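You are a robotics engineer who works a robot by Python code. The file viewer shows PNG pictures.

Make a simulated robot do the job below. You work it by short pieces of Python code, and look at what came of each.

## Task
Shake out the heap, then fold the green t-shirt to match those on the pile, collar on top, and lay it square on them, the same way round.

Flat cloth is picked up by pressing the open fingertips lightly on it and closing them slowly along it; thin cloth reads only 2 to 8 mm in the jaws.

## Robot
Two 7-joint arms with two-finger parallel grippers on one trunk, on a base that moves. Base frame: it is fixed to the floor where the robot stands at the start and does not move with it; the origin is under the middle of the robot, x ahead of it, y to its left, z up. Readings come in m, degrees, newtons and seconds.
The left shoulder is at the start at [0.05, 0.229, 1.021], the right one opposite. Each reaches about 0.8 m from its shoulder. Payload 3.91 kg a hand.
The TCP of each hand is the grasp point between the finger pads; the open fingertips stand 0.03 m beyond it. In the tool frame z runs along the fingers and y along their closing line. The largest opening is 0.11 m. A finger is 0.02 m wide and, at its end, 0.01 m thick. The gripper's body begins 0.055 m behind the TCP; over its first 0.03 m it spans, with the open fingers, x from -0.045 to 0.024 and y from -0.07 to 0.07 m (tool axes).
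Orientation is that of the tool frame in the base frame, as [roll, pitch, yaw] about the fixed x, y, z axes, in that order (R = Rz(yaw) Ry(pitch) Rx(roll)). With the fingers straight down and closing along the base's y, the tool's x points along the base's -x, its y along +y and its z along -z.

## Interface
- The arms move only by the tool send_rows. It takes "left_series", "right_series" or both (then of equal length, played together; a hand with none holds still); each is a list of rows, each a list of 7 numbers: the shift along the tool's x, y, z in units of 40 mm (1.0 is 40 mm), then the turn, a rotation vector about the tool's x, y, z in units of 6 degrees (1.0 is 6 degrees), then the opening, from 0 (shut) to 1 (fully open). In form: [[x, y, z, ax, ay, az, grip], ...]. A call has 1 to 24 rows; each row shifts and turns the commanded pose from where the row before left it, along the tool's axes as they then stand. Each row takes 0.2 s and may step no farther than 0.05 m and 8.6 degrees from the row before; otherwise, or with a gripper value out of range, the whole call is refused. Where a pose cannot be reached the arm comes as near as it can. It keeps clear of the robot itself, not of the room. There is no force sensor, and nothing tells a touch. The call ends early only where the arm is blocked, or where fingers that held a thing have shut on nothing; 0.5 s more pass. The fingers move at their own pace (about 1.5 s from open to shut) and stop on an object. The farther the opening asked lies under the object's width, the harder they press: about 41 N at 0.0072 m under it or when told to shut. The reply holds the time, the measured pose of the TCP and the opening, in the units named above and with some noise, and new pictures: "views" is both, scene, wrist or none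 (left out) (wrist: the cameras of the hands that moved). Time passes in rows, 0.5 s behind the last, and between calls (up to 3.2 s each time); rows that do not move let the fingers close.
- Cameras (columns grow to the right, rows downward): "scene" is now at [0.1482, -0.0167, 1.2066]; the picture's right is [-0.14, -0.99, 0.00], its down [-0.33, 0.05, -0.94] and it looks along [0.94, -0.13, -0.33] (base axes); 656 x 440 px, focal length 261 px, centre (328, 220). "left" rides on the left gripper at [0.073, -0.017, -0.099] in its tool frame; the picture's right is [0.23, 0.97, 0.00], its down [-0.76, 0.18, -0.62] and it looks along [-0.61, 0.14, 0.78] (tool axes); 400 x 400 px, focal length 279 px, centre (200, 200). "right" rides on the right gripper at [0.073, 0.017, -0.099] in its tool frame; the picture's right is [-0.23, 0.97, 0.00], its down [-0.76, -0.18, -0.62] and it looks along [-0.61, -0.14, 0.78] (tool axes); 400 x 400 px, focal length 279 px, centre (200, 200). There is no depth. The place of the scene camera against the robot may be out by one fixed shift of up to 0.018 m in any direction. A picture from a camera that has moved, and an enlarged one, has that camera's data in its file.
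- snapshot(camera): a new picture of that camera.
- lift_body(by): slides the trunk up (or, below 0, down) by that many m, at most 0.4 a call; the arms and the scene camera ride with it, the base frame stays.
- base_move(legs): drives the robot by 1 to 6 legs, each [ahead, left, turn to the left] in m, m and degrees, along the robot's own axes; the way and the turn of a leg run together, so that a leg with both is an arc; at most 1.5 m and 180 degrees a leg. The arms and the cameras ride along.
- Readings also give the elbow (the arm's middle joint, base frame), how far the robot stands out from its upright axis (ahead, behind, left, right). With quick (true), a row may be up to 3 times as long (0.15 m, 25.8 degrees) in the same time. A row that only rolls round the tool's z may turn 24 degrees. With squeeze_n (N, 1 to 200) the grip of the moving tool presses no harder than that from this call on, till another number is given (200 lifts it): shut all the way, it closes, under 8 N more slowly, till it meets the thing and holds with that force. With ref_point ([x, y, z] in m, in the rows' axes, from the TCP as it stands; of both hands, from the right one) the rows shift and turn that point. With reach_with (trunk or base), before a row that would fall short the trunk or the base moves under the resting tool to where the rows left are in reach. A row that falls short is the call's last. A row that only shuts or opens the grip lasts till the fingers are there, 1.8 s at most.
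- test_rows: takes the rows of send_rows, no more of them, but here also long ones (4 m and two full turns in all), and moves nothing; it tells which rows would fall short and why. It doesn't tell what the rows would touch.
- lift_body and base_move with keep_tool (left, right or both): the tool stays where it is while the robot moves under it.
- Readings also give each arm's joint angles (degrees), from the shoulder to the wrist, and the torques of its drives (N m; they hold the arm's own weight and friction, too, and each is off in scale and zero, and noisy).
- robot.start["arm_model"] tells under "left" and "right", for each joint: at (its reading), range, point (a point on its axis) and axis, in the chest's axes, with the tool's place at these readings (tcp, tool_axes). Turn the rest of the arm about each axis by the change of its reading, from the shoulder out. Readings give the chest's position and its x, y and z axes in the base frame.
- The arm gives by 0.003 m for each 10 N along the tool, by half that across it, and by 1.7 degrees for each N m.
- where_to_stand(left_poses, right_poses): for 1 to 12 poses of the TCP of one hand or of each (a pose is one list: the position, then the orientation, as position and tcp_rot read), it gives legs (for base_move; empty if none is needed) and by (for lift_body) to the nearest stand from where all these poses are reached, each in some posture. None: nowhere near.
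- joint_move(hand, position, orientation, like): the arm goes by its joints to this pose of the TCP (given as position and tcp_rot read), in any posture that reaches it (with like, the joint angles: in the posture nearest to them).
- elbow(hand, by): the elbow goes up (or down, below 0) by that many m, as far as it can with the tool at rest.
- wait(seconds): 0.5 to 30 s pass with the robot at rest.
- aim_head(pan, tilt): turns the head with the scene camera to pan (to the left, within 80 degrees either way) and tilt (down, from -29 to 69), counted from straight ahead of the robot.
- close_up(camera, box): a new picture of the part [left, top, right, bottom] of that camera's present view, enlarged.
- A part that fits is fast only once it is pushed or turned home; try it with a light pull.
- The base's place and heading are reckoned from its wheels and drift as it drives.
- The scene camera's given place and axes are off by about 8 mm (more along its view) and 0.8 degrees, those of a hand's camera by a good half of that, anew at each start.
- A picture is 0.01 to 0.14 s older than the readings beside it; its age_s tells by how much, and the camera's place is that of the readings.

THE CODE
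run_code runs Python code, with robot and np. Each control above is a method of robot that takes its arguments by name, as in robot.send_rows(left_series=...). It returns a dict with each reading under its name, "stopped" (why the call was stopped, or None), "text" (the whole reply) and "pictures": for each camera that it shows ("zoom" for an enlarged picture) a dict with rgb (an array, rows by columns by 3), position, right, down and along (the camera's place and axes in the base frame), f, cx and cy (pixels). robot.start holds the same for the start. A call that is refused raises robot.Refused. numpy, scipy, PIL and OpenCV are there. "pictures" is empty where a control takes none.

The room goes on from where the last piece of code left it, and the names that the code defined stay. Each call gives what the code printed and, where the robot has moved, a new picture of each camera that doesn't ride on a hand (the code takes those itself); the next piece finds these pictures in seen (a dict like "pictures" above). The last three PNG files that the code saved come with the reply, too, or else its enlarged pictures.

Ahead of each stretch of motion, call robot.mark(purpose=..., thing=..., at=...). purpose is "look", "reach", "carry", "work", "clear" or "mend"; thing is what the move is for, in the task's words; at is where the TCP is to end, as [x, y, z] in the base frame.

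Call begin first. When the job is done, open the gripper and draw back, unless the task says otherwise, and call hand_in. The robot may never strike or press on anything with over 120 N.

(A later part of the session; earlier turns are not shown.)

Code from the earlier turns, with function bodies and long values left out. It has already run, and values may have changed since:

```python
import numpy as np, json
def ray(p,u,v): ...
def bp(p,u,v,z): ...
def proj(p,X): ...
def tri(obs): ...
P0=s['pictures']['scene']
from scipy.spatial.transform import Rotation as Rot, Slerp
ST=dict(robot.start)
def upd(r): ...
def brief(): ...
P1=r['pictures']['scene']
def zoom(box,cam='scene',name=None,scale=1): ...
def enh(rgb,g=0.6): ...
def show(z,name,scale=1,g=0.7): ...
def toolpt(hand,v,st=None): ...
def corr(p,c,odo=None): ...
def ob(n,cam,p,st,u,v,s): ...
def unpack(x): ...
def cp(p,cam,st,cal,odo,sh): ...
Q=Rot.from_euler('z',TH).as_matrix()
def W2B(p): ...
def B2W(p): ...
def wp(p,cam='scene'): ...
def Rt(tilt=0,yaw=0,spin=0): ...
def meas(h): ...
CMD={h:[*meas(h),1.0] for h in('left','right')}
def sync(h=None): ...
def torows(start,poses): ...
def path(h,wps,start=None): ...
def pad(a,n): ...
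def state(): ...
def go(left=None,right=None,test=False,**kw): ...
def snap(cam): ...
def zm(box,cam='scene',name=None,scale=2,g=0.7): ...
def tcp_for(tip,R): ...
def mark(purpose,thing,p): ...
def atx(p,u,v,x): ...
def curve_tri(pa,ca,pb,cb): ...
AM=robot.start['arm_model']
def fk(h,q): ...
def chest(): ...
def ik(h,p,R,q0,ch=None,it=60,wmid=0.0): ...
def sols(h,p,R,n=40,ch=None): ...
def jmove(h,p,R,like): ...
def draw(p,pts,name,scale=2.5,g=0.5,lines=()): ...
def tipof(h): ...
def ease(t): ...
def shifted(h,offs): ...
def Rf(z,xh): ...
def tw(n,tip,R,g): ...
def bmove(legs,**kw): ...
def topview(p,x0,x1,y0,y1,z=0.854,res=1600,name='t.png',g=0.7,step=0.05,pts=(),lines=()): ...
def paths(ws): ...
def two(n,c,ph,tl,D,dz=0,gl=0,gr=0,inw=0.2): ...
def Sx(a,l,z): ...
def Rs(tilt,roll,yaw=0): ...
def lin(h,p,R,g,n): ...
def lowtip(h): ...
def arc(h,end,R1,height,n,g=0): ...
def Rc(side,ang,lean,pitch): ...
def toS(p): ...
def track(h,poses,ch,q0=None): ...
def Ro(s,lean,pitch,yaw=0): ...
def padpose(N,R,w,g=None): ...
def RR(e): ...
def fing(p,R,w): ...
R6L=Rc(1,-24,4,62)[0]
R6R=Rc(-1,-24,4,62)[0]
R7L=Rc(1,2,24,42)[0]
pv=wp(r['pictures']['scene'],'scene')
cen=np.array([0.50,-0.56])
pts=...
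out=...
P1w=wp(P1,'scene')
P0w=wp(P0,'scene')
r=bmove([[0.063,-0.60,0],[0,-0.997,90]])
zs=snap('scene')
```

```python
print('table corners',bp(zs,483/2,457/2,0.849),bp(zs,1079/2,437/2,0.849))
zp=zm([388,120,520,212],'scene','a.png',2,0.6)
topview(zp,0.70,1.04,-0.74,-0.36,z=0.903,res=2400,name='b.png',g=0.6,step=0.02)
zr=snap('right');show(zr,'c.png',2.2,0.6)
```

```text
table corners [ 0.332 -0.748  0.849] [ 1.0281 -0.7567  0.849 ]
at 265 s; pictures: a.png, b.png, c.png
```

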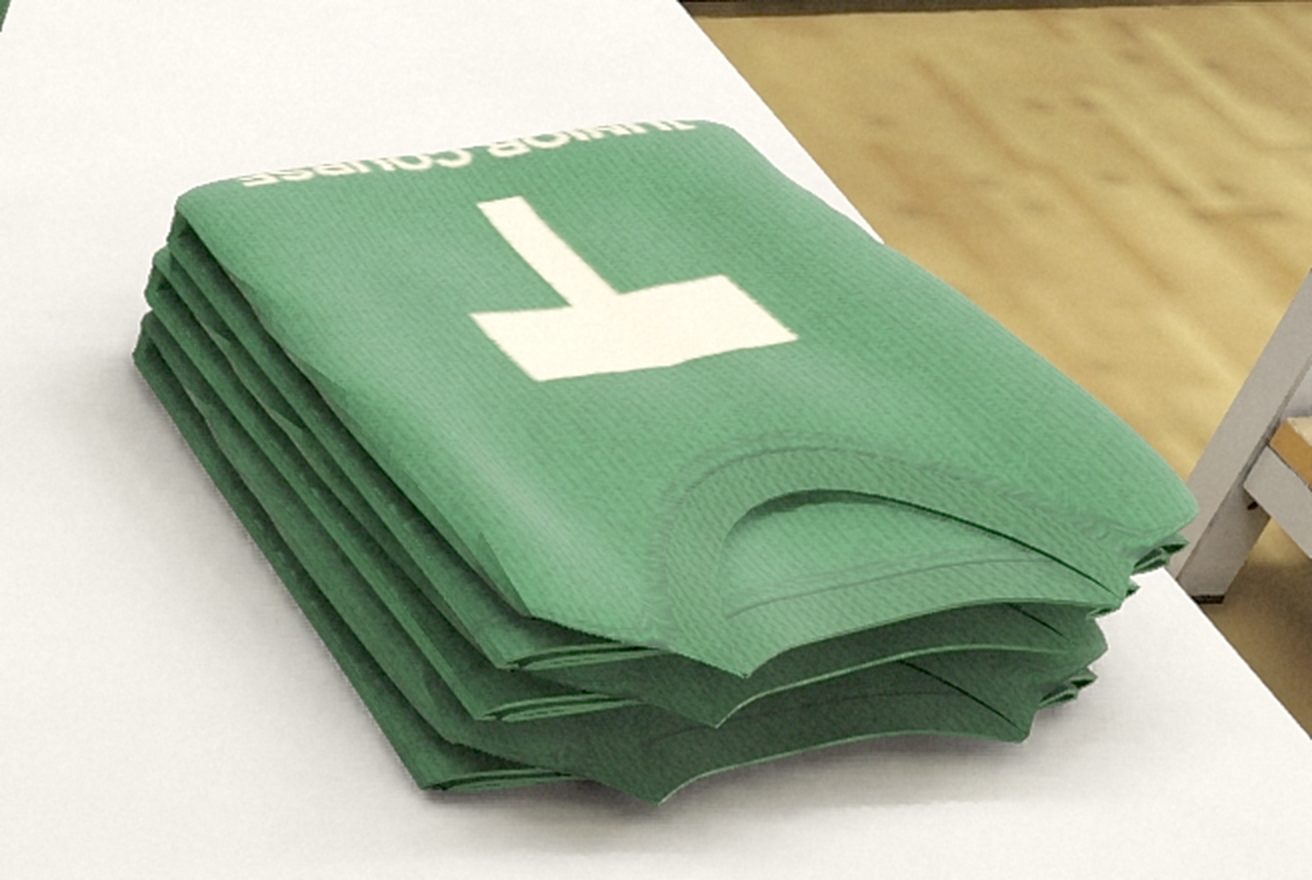

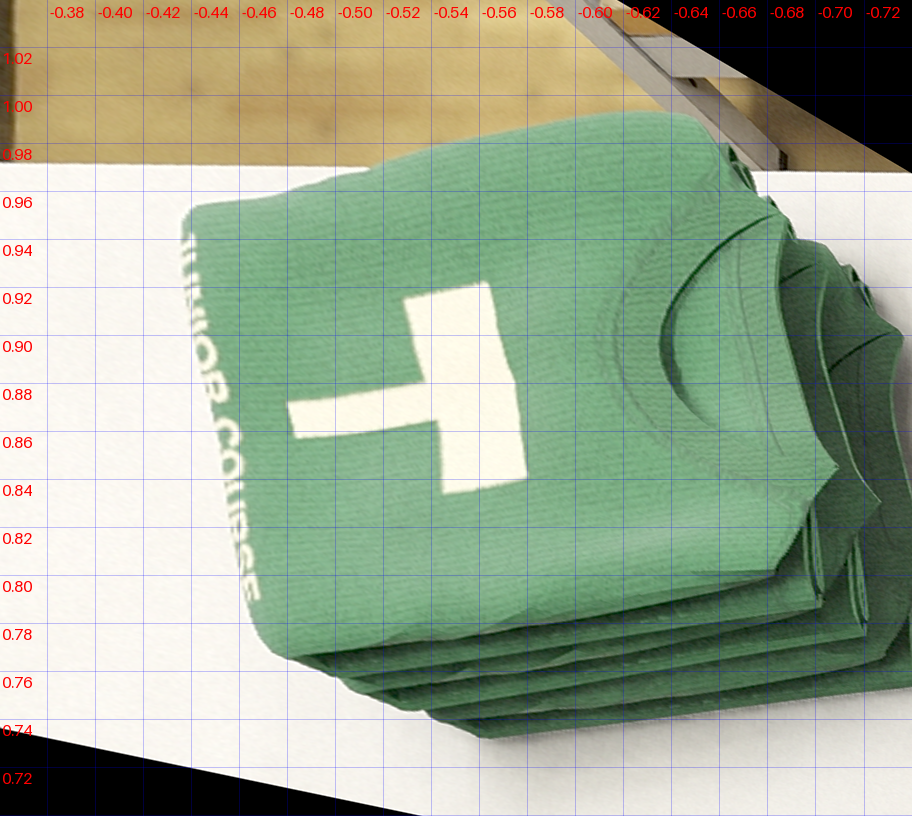

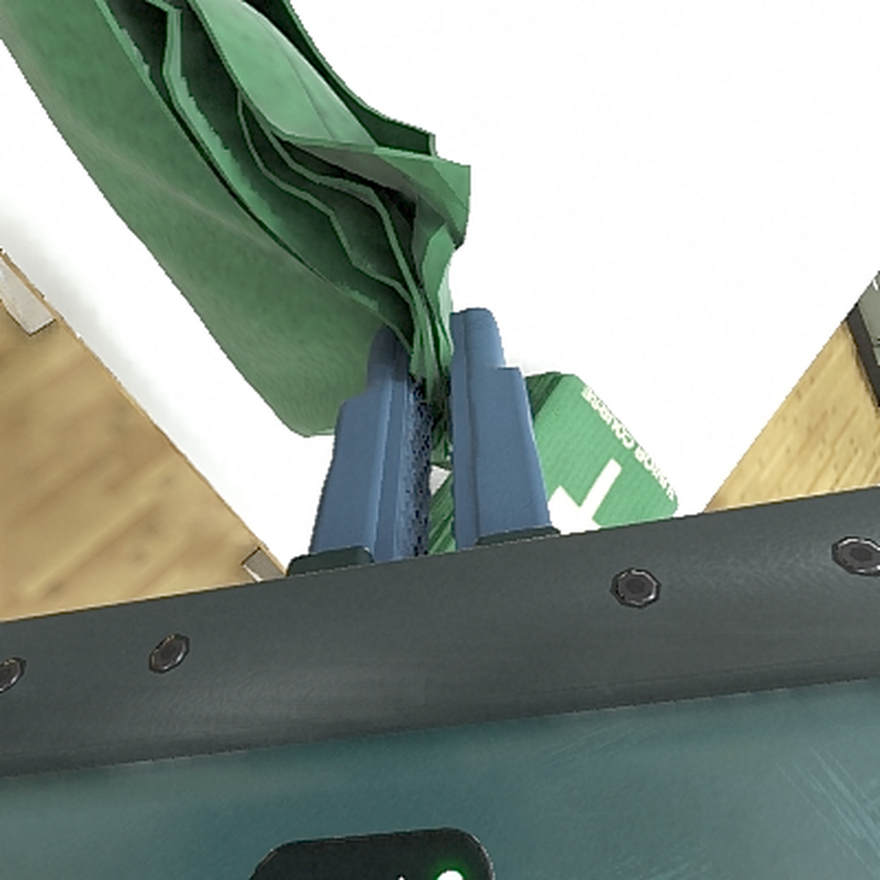

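```python
qL=np.array(ST['left_joint angles'],float);lo,hi=np.array(AM['left']['range']).T
for d in (0.48,0.50,0.52,0.55):
  for cz in (1.16,1.12,1.08):
    ch=(np.array([0,0,cz]),np.eye(3))
    st=[np.array([0.58,0.078,cz+0.01])-0.03*R7L[:,2],R7L,0]
    Rm=Rc(1,-8,18,52)[0];Re=Rc(1,-24,6,58)[0]
    w=path('left',[tw(5,(d+0.165,0.078,1.115),Rm,0),tw(3,(d+0.165,0.078,1.085),Rm,0),tw(5,(d+0.07,0.078,1.03),Rm,0),tw(5,(d,0.078,0.925),Re,0),tw(4,(d-0.04,0.095,0.94),Re,0)],start=st)
    o=track('left',w,ch,qL)
    print(d,cz,'touch',o[4][0],o[4][1],'end',o[17][0],o[17][1],'out',o[-1][0][3:5],o[-1][1])
```

```text
0.48 1.16 touch [  92.   34.  -77.   94. -123.   62.  -24.] 0.0 end [  54.   50.  -77.  129. -163.   58.  -20.] 0.0202 out [ 139. -163.] 0.0082
0.48 1.12 touch [  95.   33.  -75.   91. -119.   65.  -27.] 0.0003 end [  73.   51.  -90.  132. -160.   58.  -12.] 0.0 out [ 142. -160.] 0.0
0.48 1.08 touch [  99.   31.  -73.   88. -115.   68.  -30.] 0.0001 end [  79.   52.  -87.  134. -151.   61.  -14.] 0.0 out [ 143. -150.] 0.0019
0.5 1.16 touch [  92.   32.  -77.   89. -122.   60.  -27.] 0.0 end [  61.   49.  -83.  126. -163.   54.  -17.] 0.011 out [ 135. -163.] 0.002
0.5 1.12 touch [  95.   31.  -75.   86. -118.   63.  -30.] 0.0003 end [  74.   50.  -89.  128. -158.   56.  -14.] 0.0 out [ 138. -158.] 0.0
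0.5 1.08 touch [  99.   29.  -73.   82. -114.   66.  -33.] 0.0002 end [  79.   51.  -86.  130. -150.   58.  -16.] 0.0 out [ 139. -148.] 0.0
0.52 1.16 touch [  91.   30.  -77.   83. -121.   58.  -31.] 0.0 end [  67.   48.  -88.  121. -163.   51.  -15.] 0.0022 out [ 131. -163.] 0.0003
0.52 1.12 touch [  95.   28.  -75.   80. -117.   61.  -33.] 0.0002 end [  74.   49.  -88.  124. -156.   53.  -16.] 0.0 out [ 134. -156.] 0.0
0.52 1.08 touch [  99.   26.  -73.   76. -114.   65.  -36.] 0.0002 end [  79.   49.  -86.  126. -148.   56.  -19.] 0.0 out [ 135. -147.] 0.0
0.55 1.16 touch [  92.   26.  -77.   73. -118.   56.  -37.] 0.0 end [  69.   46.  -89.  115. -160.   47.  -17.] 0.0 out [ 125. -161.] 0.0003
0.55 1.12 touch [  95.   24.  -75.   71. -115.   59.  -39.] 0.0003 end [  74.   47.  -87.  118. -153.   50.  -20.] 0.0 out [ 128. -153.] 0.0
0.55 1.08 touch [  99.   22.  -73.   66. -112.   62.  -42.] 0.0003 end [  79.   47.  -85.  119. -146.   53.  -23.] 0.0 out [ 129. -145.] 0.0
at 265 s; pictures: none, as the robot has not moved
```

```python
mark('carry','folded green t-shirt',np.array([0.81,-0.64,1.19]))
r=bmove([[0.087,-0.478,12.8]]);state()
zs=snap('scene')
zp=zm([250,120,400,240],'scene','a.png',2,0.5)
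zl=snap('left');zr=snap('right');show(zl,'b.png',2.2,0.6);show(zr,'c.png',2.2,0.6)
```

```text
left pos [ 0.8017 -0.6411  1.1903] err [0. 0. 0.] rot err 0.0 open 0.0076 q [98.6, 36.1, -71.6, 100.9, -111.0, 76.8, -12.3] elbow [ 0.5429 -0.9379  1.2049]
right pos [ 0.9736 -0.6124  1.194 ] err [0. 0. 0.] rot err 0.0 open 0.0052 q [101.0, 34.2, -74.3, 99.9, -111.2, 76.5, -9.6] elbow [ 1.3158 -0.8085  1.2171]
t 269.3 stopped None chest [ 0.9827 -1.1779  1.1601] head 99.17229110384974 out [0.59, 0.3, 0.47, 0.45]
at 269 s; pictures: scene, a.png, b.png, c.png
```

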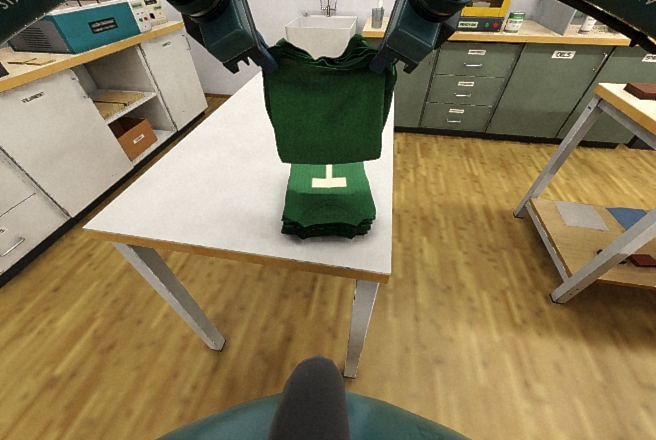

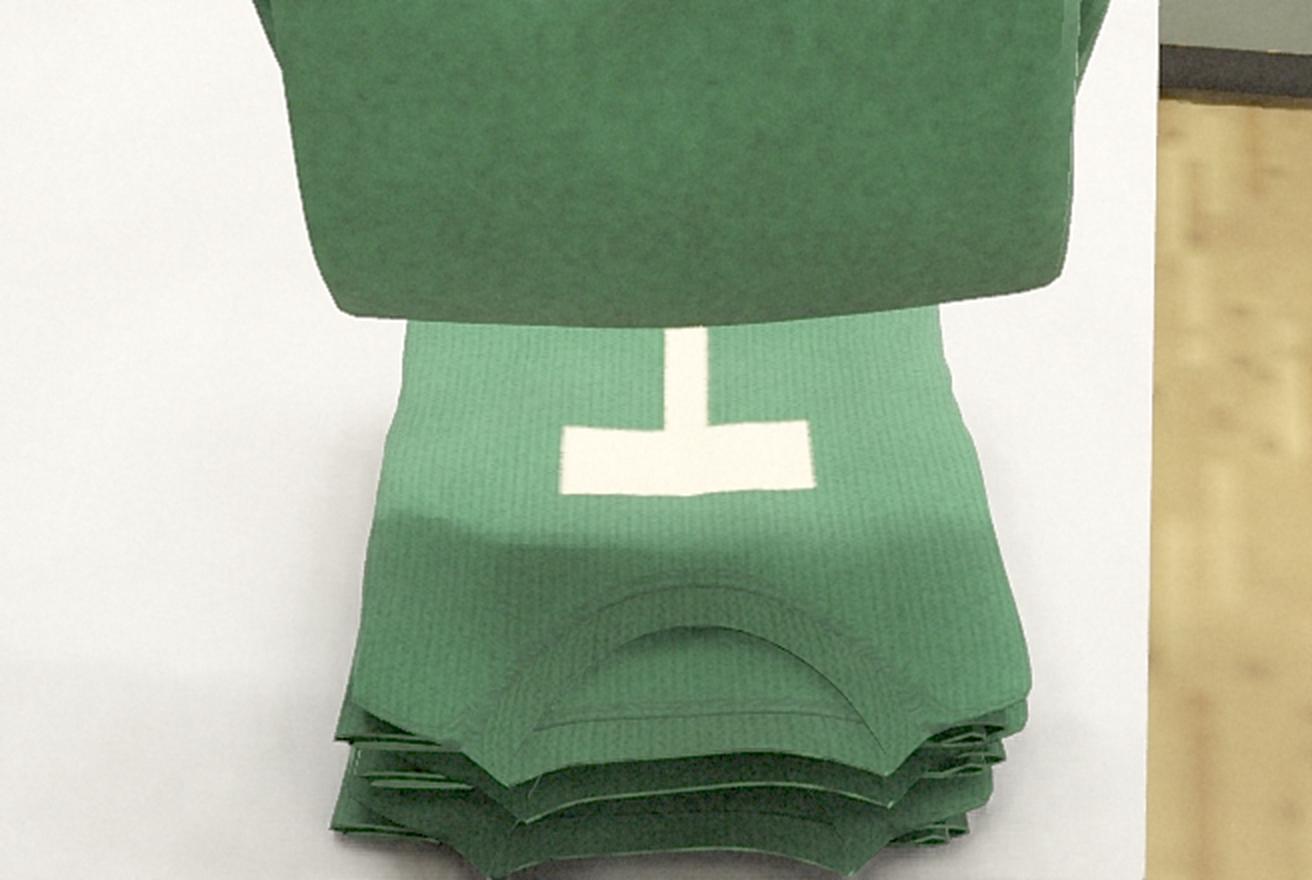

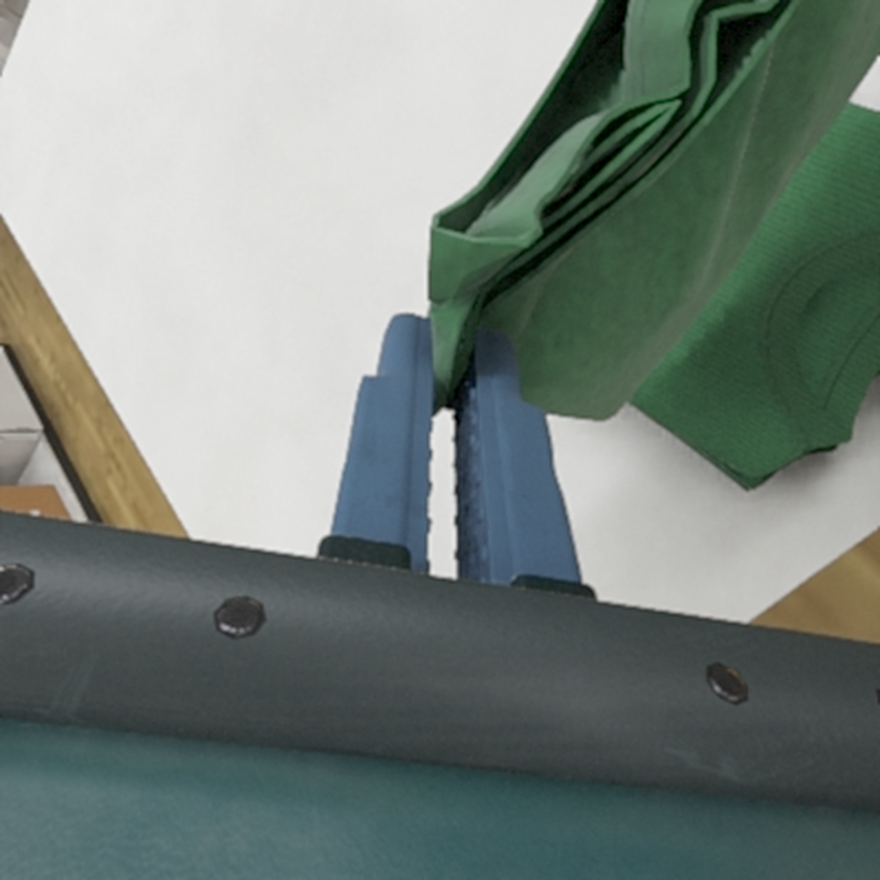

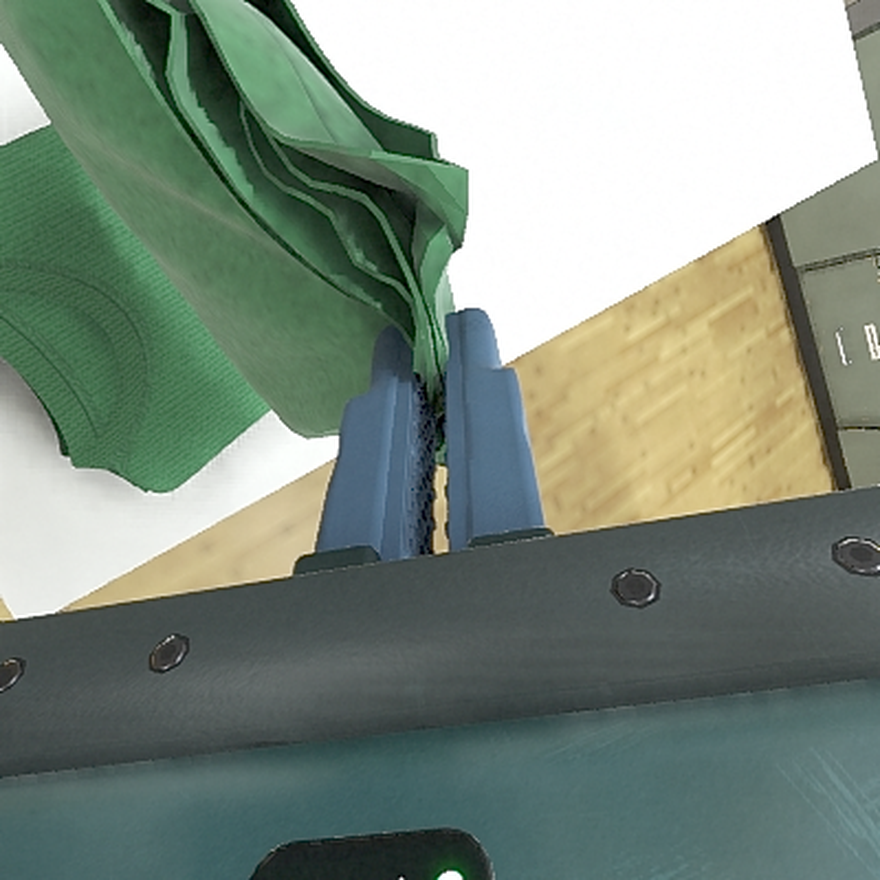

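```python
FO=np.array([0.9827,-1.1779,0]);FR=Rot.from_euler('z',99.5,degrees=True).as_matrix()
toF=lambda X:FR.T@(np.array(X)-FO); Fw=lambda *X:FO+FR@np.array(X,float).ravel()
def T(nm,obs):
    X,e=tri(obs);print(nm,toF(X).round(4),[list(a) for a in e]);return toF(X)
T('collar tip L',[(zl,850/2.2,441/2.2),(zp,508/2,786/2)])
T('collar tip R',[(zr,74/2.2,466/2.2),(zp,888/2,776/2)])
T('hem L',[(zl,750/2.2,490/2.2),(zp,335/2,740/2)])
T('shoulder R',[(zr,160/2.2,492/2.2),(zp,1030/2,697/2)])
T('hang L',[(zl,608/2.2,420/2.2),(zp,340/2,312/2)])
T('hang R',[(zr,303/2.2,436/2.2),(zp,1060/2,280/2)])
for nm,u,v in[('head far L',564,427),('head far R',807,421),('head near L',560,493),('head near R',815,487),('side L',408,322),('side R',940,305),('side L2',380,500),('side R2',988,520),('shoulder L',352,699)]:
    print(nm,toF(bp(zp,u/2,v/2,0.905)).round(4))
print('table corner',toF(bp(zs,391,274,0.849)))
print('tips',toF(tipof('left')),toF(tipof('right')))
zr2=zm([130,90,260,220],'right','b.png',2,0.4)
zs2=zm([250,25,410,170],'scene','c.png',2,0.35)
```

```text
collar tip L [0.4855 0.0454 0.9045] [[np.float64(-1.2), np.float64(2.1)], [np.float64(4.9), np.float64(-0.6)]]
collar tip R [ 0.4934 -0.0562  0.8995] [[np.float64(0.3), np.float64(0.4)], [np.float64(-1.1), np.float64(-0.1)]]
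hem L [0.508  0.0965 0.8991] [[np.float64(-1.0), np.float64(1.8)], [np.float64(4.7), np.float64(-0.2)]]
shoulder R [ 0.5186 -0.0966  0.9054] [[np.float64(0.8), np.float64(1.3)], [np.float64(-3.4), np.float64(-0.1)]]
hang L [0.5784 0.0946 0.9947] [[np.float64(0.3), np.float64(-0.4)], [np.float64(-0.9), np.float64(0.1)]]
hang R [ 0.5837 -0.1029  1.001 ] [[np.float64(-0.0), np.float64(-0.0)], [np.float64(0.1), np.float64(0.0)]]
head far L [0.6469 0.0402 0.905 ]
head far R [ 0.65   -0.0407  0.905 ]
head near L [0.612  0.0398 0.905 ]
head near R [ 0.6148 -0.0417  0.905 ]
side L [0.7089 0.0984 0.905 ]
side R [ 0.7189 -0.0912  0.905 ]
side L2 [0.6086 0.097  0.905 ]
side R2 [ 0.5981 -0.0953  0.905 ]
shoulder L [0.5184 0.0948 0.905 ]
table corner [ 0.4115 -0.1216  0.849 ]
tips [0.5797 0.0814 1.17  ] [ 0.58   -0.0766  1.1738]
at 269 s; pictures: b.png, c.png
```

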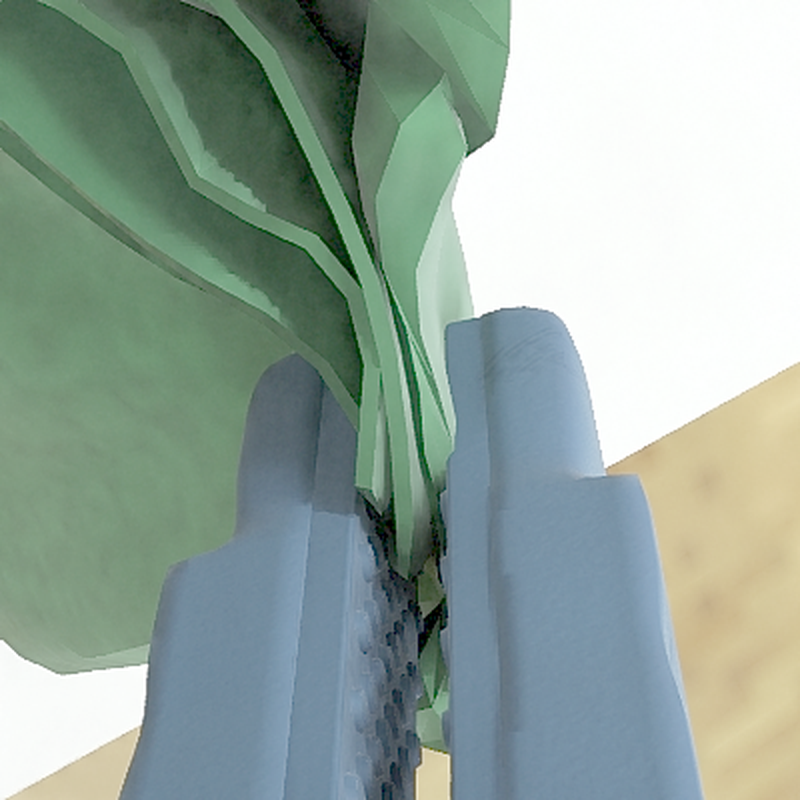

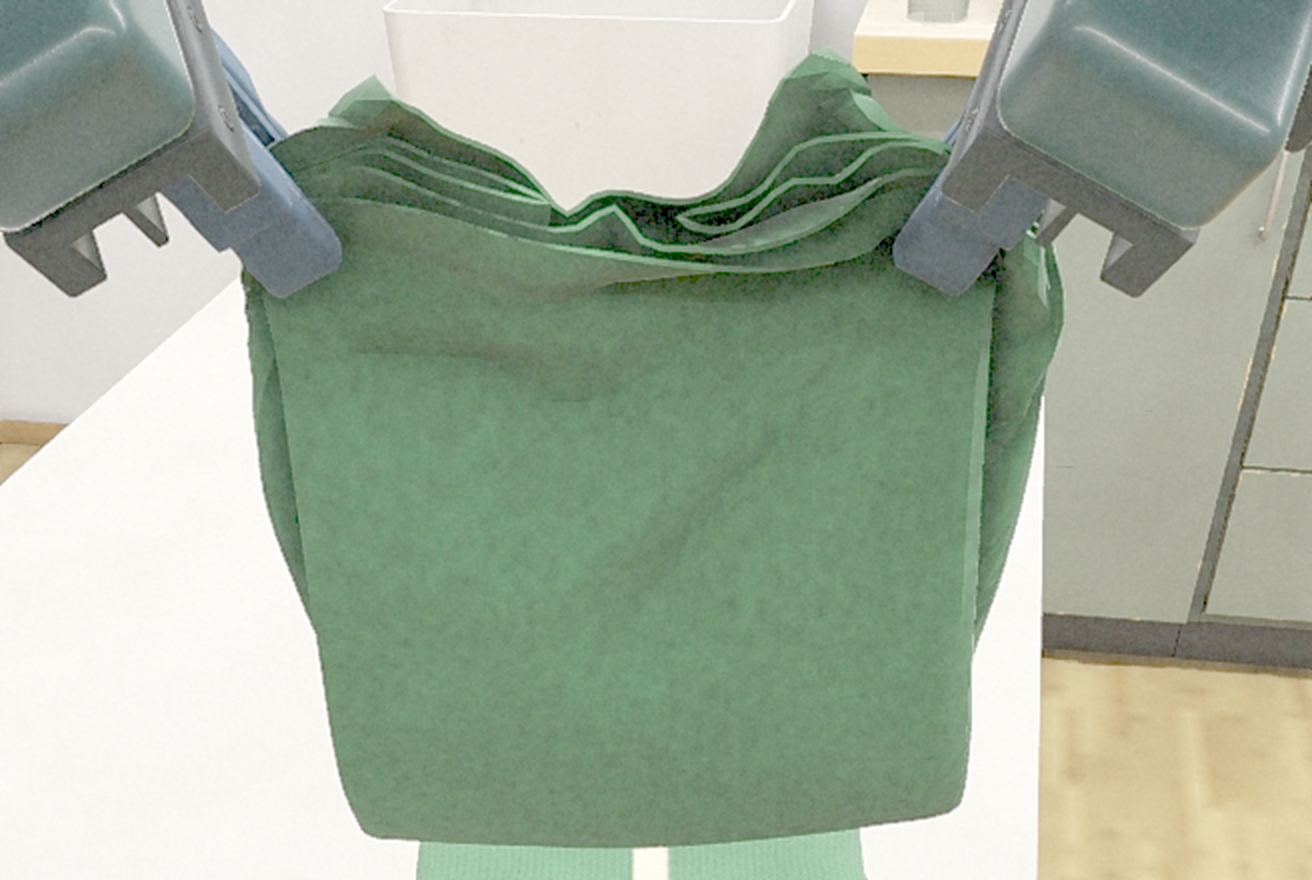

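```python
FO=Fw(0.613,-0.0005,0);FR=Rot.from_euler('z',101.3,degrees=True).as_matrix();FO=FO-FR@np.array([0.613,0,0])
def pair(n,x,z,o,yc=0.005,D=0.158,g=0):
    return tw(n,Fw(x,yc+D/2,z),FR@Rc(1,*o)[0],g),tw(n,Fw(x,yc-D/2,z+0.003),FR@Rc(-1,*o)[0],g)
mark('carry','folded green t-shirt',Fw(0.715,0.09,1.115))
r=upd(robot.lift_body(by=-0.05));sync()
wl,wr=paths([pair(6,0.69,1.118,(0,22,45)),pair(5,0.730,1.098,(-2,21,47))])
t=go(wl,wr,test=True)
if 'every row' in t['text']:
    go(wl,wr);state()
    zp=zm([255,65,400,220],'scene','a.png',2,0.45)
    zl=snap('left');zr=snap('right');show(zl,'b.png',2.2,0.5);show(zr,'c.png',2.2,0.5)
```

```text
every row is in reach
left pos [ 0.7721 -0.4982  1.1167] err [-0.9 -0.4 -0.4] rot err 0.4 open 0.0076 q [95.7, 21.7, -74.4, 64.4, -114.3, 62.3, -35.3] elbow [ 0.6072 -0.8914  1.1451]
right pos [ 0.9443 -0.4634  1.1188] err [ 0.5  0.3 -1.3] rot err 0.3 open 0.0052 q [96.8, 17.9, -75.4, 58.9, -109.7, 59.9, -41.3] elbow [ 1.2289 -0.7853  1.1511]
t 274.2 stopped None chest [ 0.9827 -1.1781  1.1102] head 99.17229110384974 out [0.74, 0.3, 0.4, 0.38]
at 275 s; pictures: scene, a.png, b.png, c.png
```

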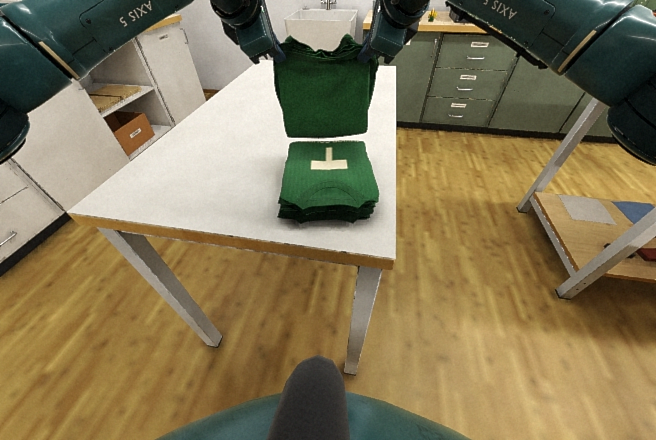

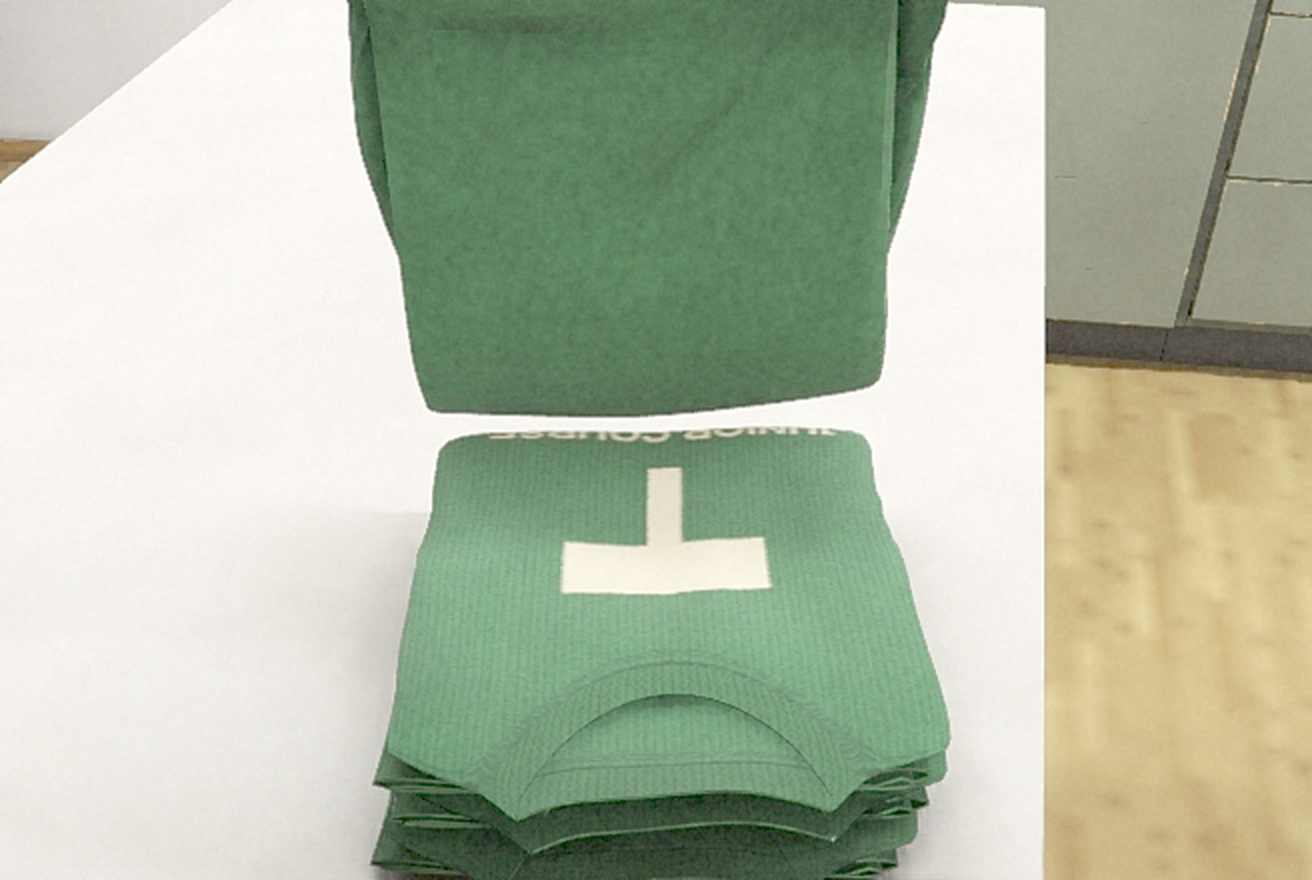

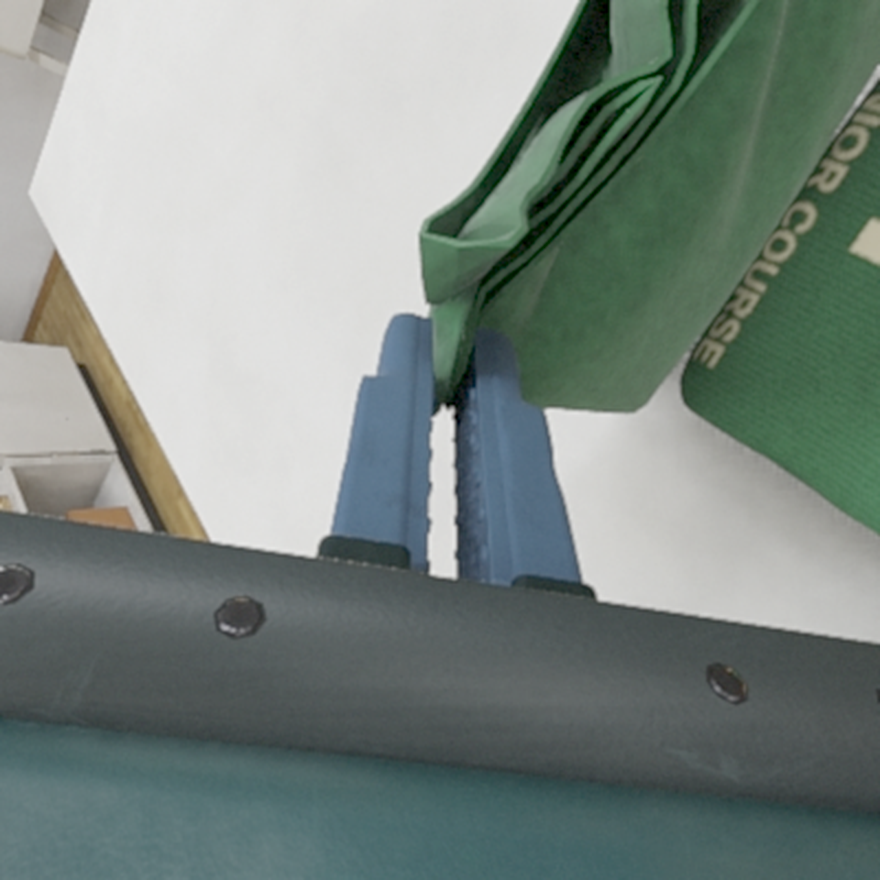

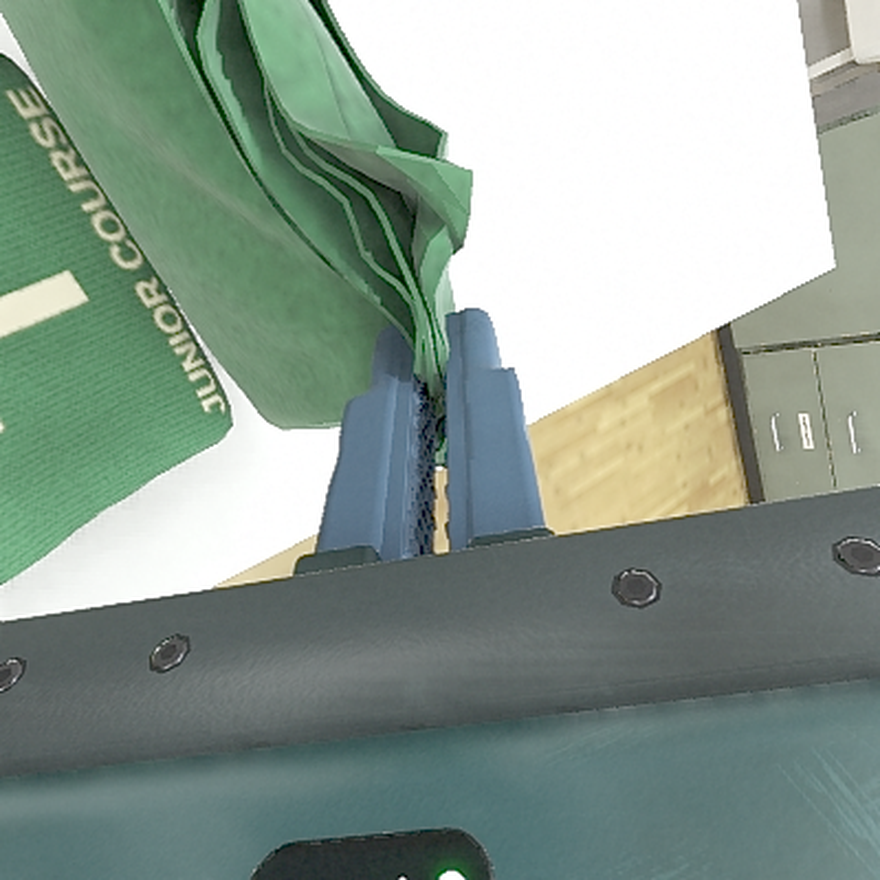

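```python
def T(nm,obs):
    X,e=tri(obs);print(nm,toF(X).round(4),np.array(e).tolist());return toF(X)
T('hang L',[(zl,636/2.2,411/2.2),(zp,429/2,408/2)])
T('hang R',[(zr,278/2.2,427/2.2),(zp,880/2,380/2)])
T('pile fold L',[(zl,684/2.2,400/2.2),(zp,441/2,443/2)])
T('pile fold R',[(zr,232/2.2,428/2.2),(zp,868/2,440/2)])
T('handle end R',[(zr,89/2.2,299/2.2),(zp,681/2,467/2)])
T('handle end L',[(zr,66/2.2,270/2.2),(zp,648/2,468/2),(zl,850/2.2,252/2.2)])
for nm,z_,u,v in[('pile edge',zl,695,350),('pile edge',zl,870,95),('pile edge',zr,200,345),('pile edge',zr,20,65)]:
    print(nm,toF(bp(z_,u/2.2,v/2.2,0.897)).round(4))
print('tips',toF(tipof('left')),toF(tipof('right')))
```

```text
hang L [0.7345 0.0993 0.919 ] [[-0.2, 0.4], [0.5, 0.0]]
hang R [ 0.7409 -0.0991  0.9251] [[-0.2, -0.3], [0.4, -0.0]]
pile fold L [0.7201 0.0889 0.9101] [[-2.6, 4.6], [6.3, -0.0]]
pile fold R [ 0.7268 -0.0923  0.9039] [[0.6, 1.1], [-1.6, 0.1]]
handle end R [ 0.7045 -0.0091  0.9055] [[0.3, 0.7], [-0.8, -0.1]]
handle end L [0.7    0.0025 0.9098] [[-1.0, 4.0], [2.3, -2.2], [-5.3, 4.2]]
pile edge [0.7327 0.0614 0.897 ]
pile edge [ 0.7307 -0.0631  0.897 ]
pile edge [ 0.738  -0.0481  0.897 ]
pile edge [0.7378 0.0893 0.897 ]
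tips [0.73  0.084 1.098] [ 0.73  -0.074  1.101]
at 275 s; pictures: none, as the robot has not moved
```

```python
wl,wr=paths([pair(3,0.722,1.079,(-2,21,47)),pair(3,0.685,1.069,(-4,19,49)),pair(3,0.642,1.046,(-8,16,52)),pair(3,0.606,1.008,(-13,12,55),D=0.159),pair(3,0.580,0.970,(-18,8,58),D=0.160),pair(3,0.561,0.940,(-22,5,61),D=0.160),pair(3,0.548,0.923,(-24,4,62),D=0.160)])
mark('carry','folded green t-shirt (onto the pile)',wl[-1][0])
t=go(wl,wr,test=True)
if 'every row' in t['text']:
    go(wl,wr);state()
    zp=zm([255,120,400,230],'scene','a.png',2,0.45)
    zl=snap('left');zr=snap('right');show(zl,'b.png',2.2,0.5);show(zr,'c.png',2.2,0.5)
```

```text
every row is in reach
left pos [ 0.8042 -0.6799  0.937 ] err [-0.4 -0.7 -0. ] rot err 0.2 open 0.0076 q [72.7, 48.1, -87.3, 121.3, -161.7, 53.5, -14.5] elbow [ 0.5009 -0.9895  1.0451]
right pos [ 0.985  -0.6429  0.9399] err [ 0.6  0.4 -0.1] rot err 0.5 open 0.0056 q [73.2, 47.6, -87.0, 118.7, -159.1, 47.8, -18.8] elbow [ 1.3794 -0.8457  1.047 ]
t 279.4 stopped None chest [ 0.9828 -1.1781  1.1104] head 99.17229110384974 out [0.56, 0.3, 0.51, 0.5]
at 280 s; pictures: scene, a.png, b.png, c.png
```

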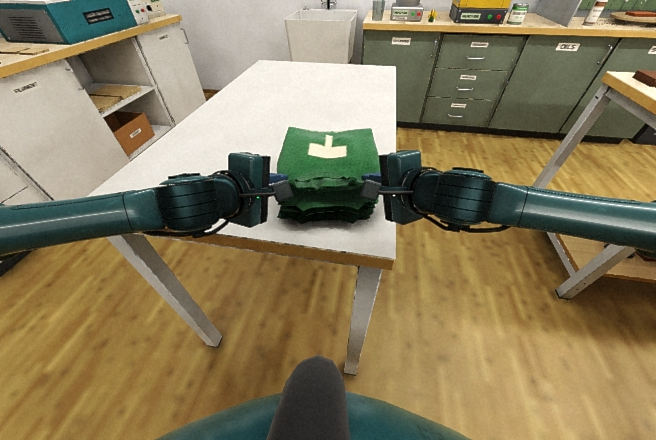

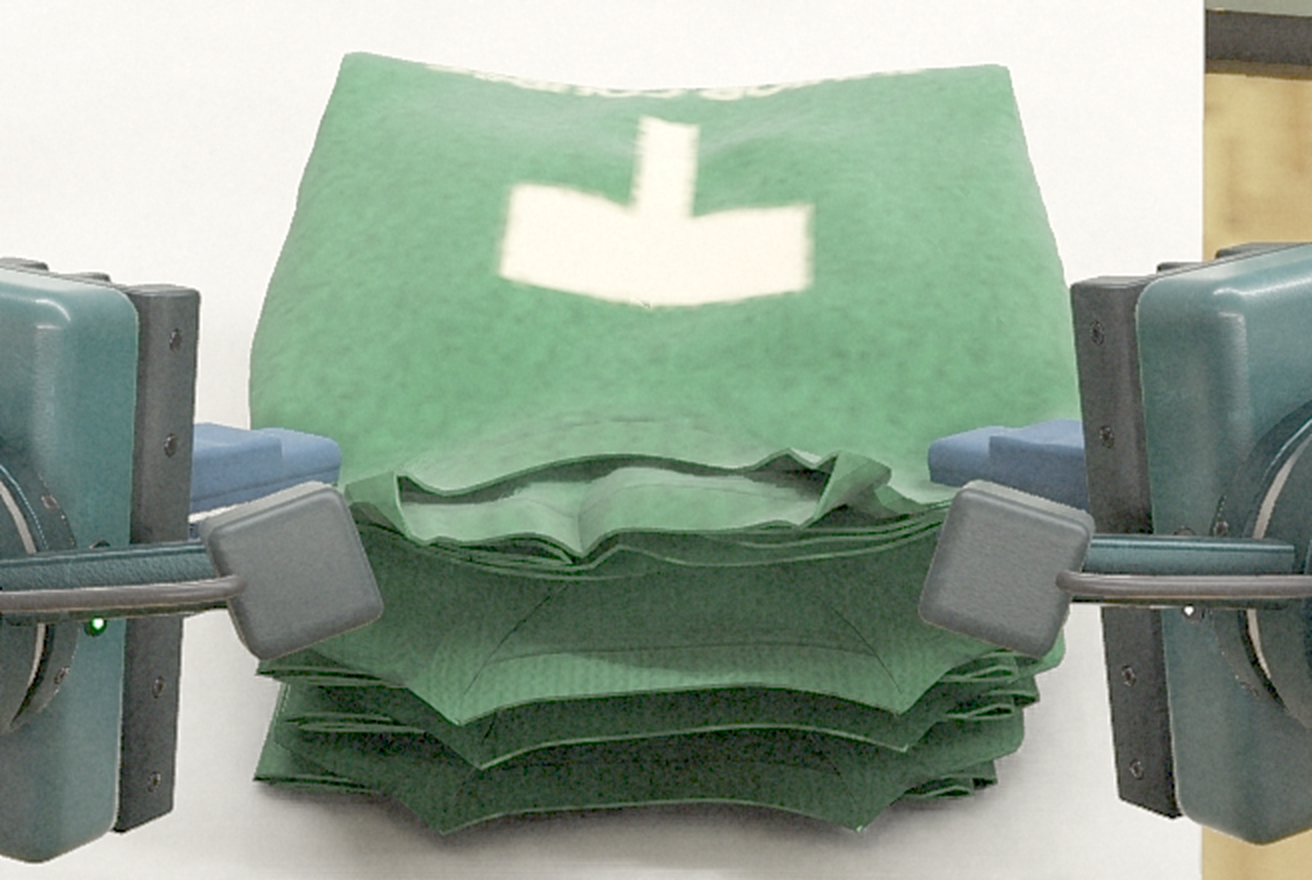

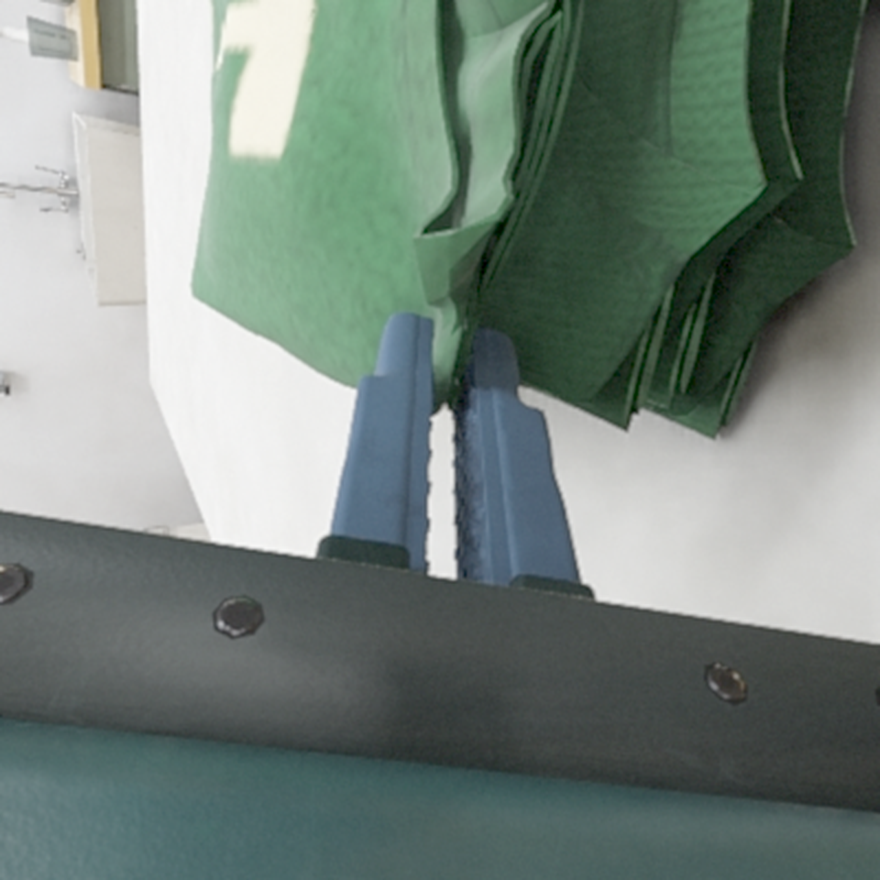

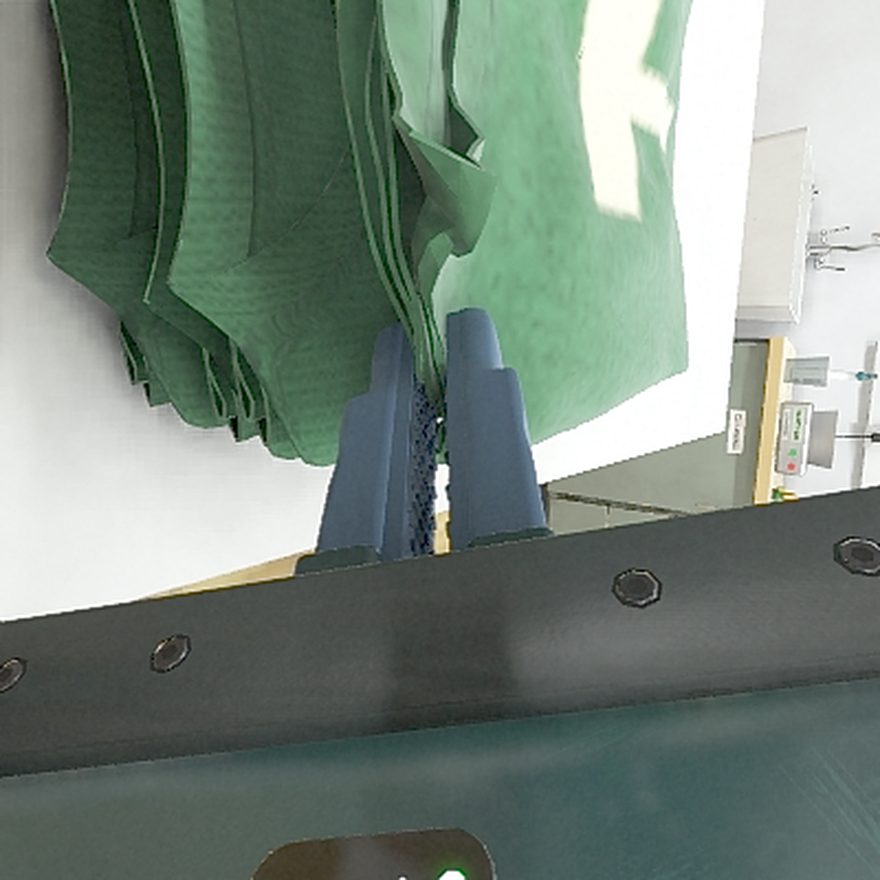

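```python
state()
T('fold L',[(zl,192/2.2,293/2.2),(zp,345/2,56/2)])
T('fold R',[(zr,688/2.2,370/2.2),(zp,1006/2,68/2)])
T('head near L',[(zl,280/2.2,159/2.2),(zp,499/2,275/2)])
T('head far L',[(zl,230/2.2,154/2.2),(zp,514/2,185/2)])
T('head near R',[(zr,598/2.2,210/2.2),(zp,809/2,288/2)])
T('head far R',[(zr,641/2.2,221/2.2),(zp,812/2,205/2)])
T('collar tip L',[(zl,415/2.2,236/2.2),(zp,398/2,476/2)])
T('collar tip R',[(zr,480/2.2,168/2.2),(zp,838/2,455/2)])
T('pile collar tip L',[(zl,766/2.2,186/2.2),(zp,459/2,725/2)])
T('pile collar tip R',[(zr,168/2.2,287/2.2),(zp,901/2,714/2)])
T('pile hem L',[(zl,628/2.2,430/2.2),(zp,257/2,673/2)])
print('tips',toF(tipof('left')),toF(tipof('right')))
for nm,u,v in[('side L',250,380),('side L2',297,200),('side R',1074,330),('side R2',1042,200)]:
    print(nm,toF(bp(zp,u/2,v/2,0.925)).round(4))
```

```text
left pos [ 0.8042 -0.6799  0.937 ] err [-0.4 -0.7 -0. ] rot err 0.2 open 0.0076 q [72.7, 48.1, -87.3, 121.3, -161.7, 53.5, -14.5] elbow [ 0.5009 -0.9895  1.0451]
right pos [ 0.985  -0.6429  0.9399] err [ 0.6  0.4 -0.1] rot err 0.5 open 0.0056 q [73.2, 47.6, -87.0, 118.7, -159.1, 47.8, -18.8] elbow [ 1.3794 -0.8457  1.047 ]
t 279.4 stopped None chest [ 0.9828 -1.1781  1.1104] head 99.17229110384974 out [0.56, 0.3, 0.51, 0.5]
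fold L [0.7439 0.0922 0.9398] [[-0.5, 3.1], [5.3, 0.8]]
fold R [ 0.7136 -0.1049  0.9478] [[-0.0, -1.8], [3.1, -0.1]]
head near L [0.6106 0.0427 0.9431] [[-2.1, 2.6], [3.1, 2.4]]
head far L [0.6506 0.0389 0.9464] [[-2.0, 3.0], [3.9, 2.6]]
head near R [ 0.6118 -0.0395  0.9401] [[-2.6, -3.5], [4.4, -3.3]]
head far R [ 0.647  -0.0425  0.9435] [[-1.5, -2.5], [3.4, -2.1]]
collar tip L [0.5036 0.0623 0.9598] [[-1.5, 1.1], [0.8, 1.0]]
collar tip R [ 0.5276 -0.0379  0.9477] [[-3.9, -1.8], [1.6, -3.3]]
pile collar tip L [0.4878 0.0512 0.9014] [[3.2, 5.7], [3.8, -3.1]]
pile collar tip R [ 0.5077 -0.055   0.8808] [[0.1, -0.2], [0.2, 0.1]]
pile hem L [0.5244 0.1045 0.8831] [[-2.3, 4.1], [4.8, 1.7]]
tips [0.548 0.085 0.923] [ 0.548 -0.075  0.926]
side L [0.5938 0.1102 0.925 ]
side L2 [0.6854 0.1065 0.925 ]
side R [ 0.6095 -0.1091  0.925 ]
side R2 [ 0.6774 -0.111   0.925 ]
at 280 s; pictures: none, as the robot has not moved
```

```python
seq={};seq2={}
for h,s,y,dz in(('left',1,0.086,0),('right',-1,-0.076,0.003)):
    R1=FR@Rc(s,-25,4,61)[0];R2=FR@Rc(s,-30,4,58)[0];R3=FR@Rc(s,-40,8,42)[0]
    a=padpose(Fw(0.541,y,0.9175+dz),R1,0.007,0);b=padpose(Fw(0.540,y,0.9175+dz),R1,0.03)
    c=padpose(Fw(0.497,y+s*0.024,0.9175+dz),R2,0.034);d=padpose(Fw(0.44,y+s*0.075,0.99+dz),R3,0.05)
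    seq[h]=path(h,[(2,*a)]);seq2[h]=path(h,[(4,*b),(1,*b),(6,*c),(6,*d)],start=seq[h][-1])
t=go(seq['left']+seq2['left'],seq['right']+seq2['right'],test=True)
if 'every row' in t['text']:
    mark('carry','folded green t-shirt (onto the pile)',seq['left'][-1][0]);go(seq['left'],seq['right'])
    mark('clear','folded green t-shirt',seq2['left'][-1][0]);go(seq2['left'],seq2['right']);state()
    zp=zm([255,118,400,228],'scene','a.png',2,0.5)
    zl=snap('left');zr=snap('right');show(zl,'b.png',2.2,0.5);show(zr,'c.png',2.2,0.5)
```

```text
every row is in reach
left pos [ 0.7521 -0.7741  1.0285] err [-0.5 -1.  -0.1] rot err 0.4 open 0.0504 q [99.0, 67.6, -87.8, 127.7, -92.0, 54.8, -61.2] elbow [ 0.4513 -1.0768  1.1318]
right pos [ 1.0689 -0.7103  1.0309] err [ 0.3 -0.3 -0.7] rot err 0.1 open 0.05 q [99.7, 65.6, -88.8, 123.5, -87.4, 53.8, -68.9] elbow [ 1.4484 -0.9062  1.135 ]
t 288.4 stopped None chest [ 0.9828 -1.1781  1.1102] head 99.17229110384974 out [0.49, 0.3, 0.57, 0.56]
at 288 s; pictures: scene, a.png, b.png, c.png
```

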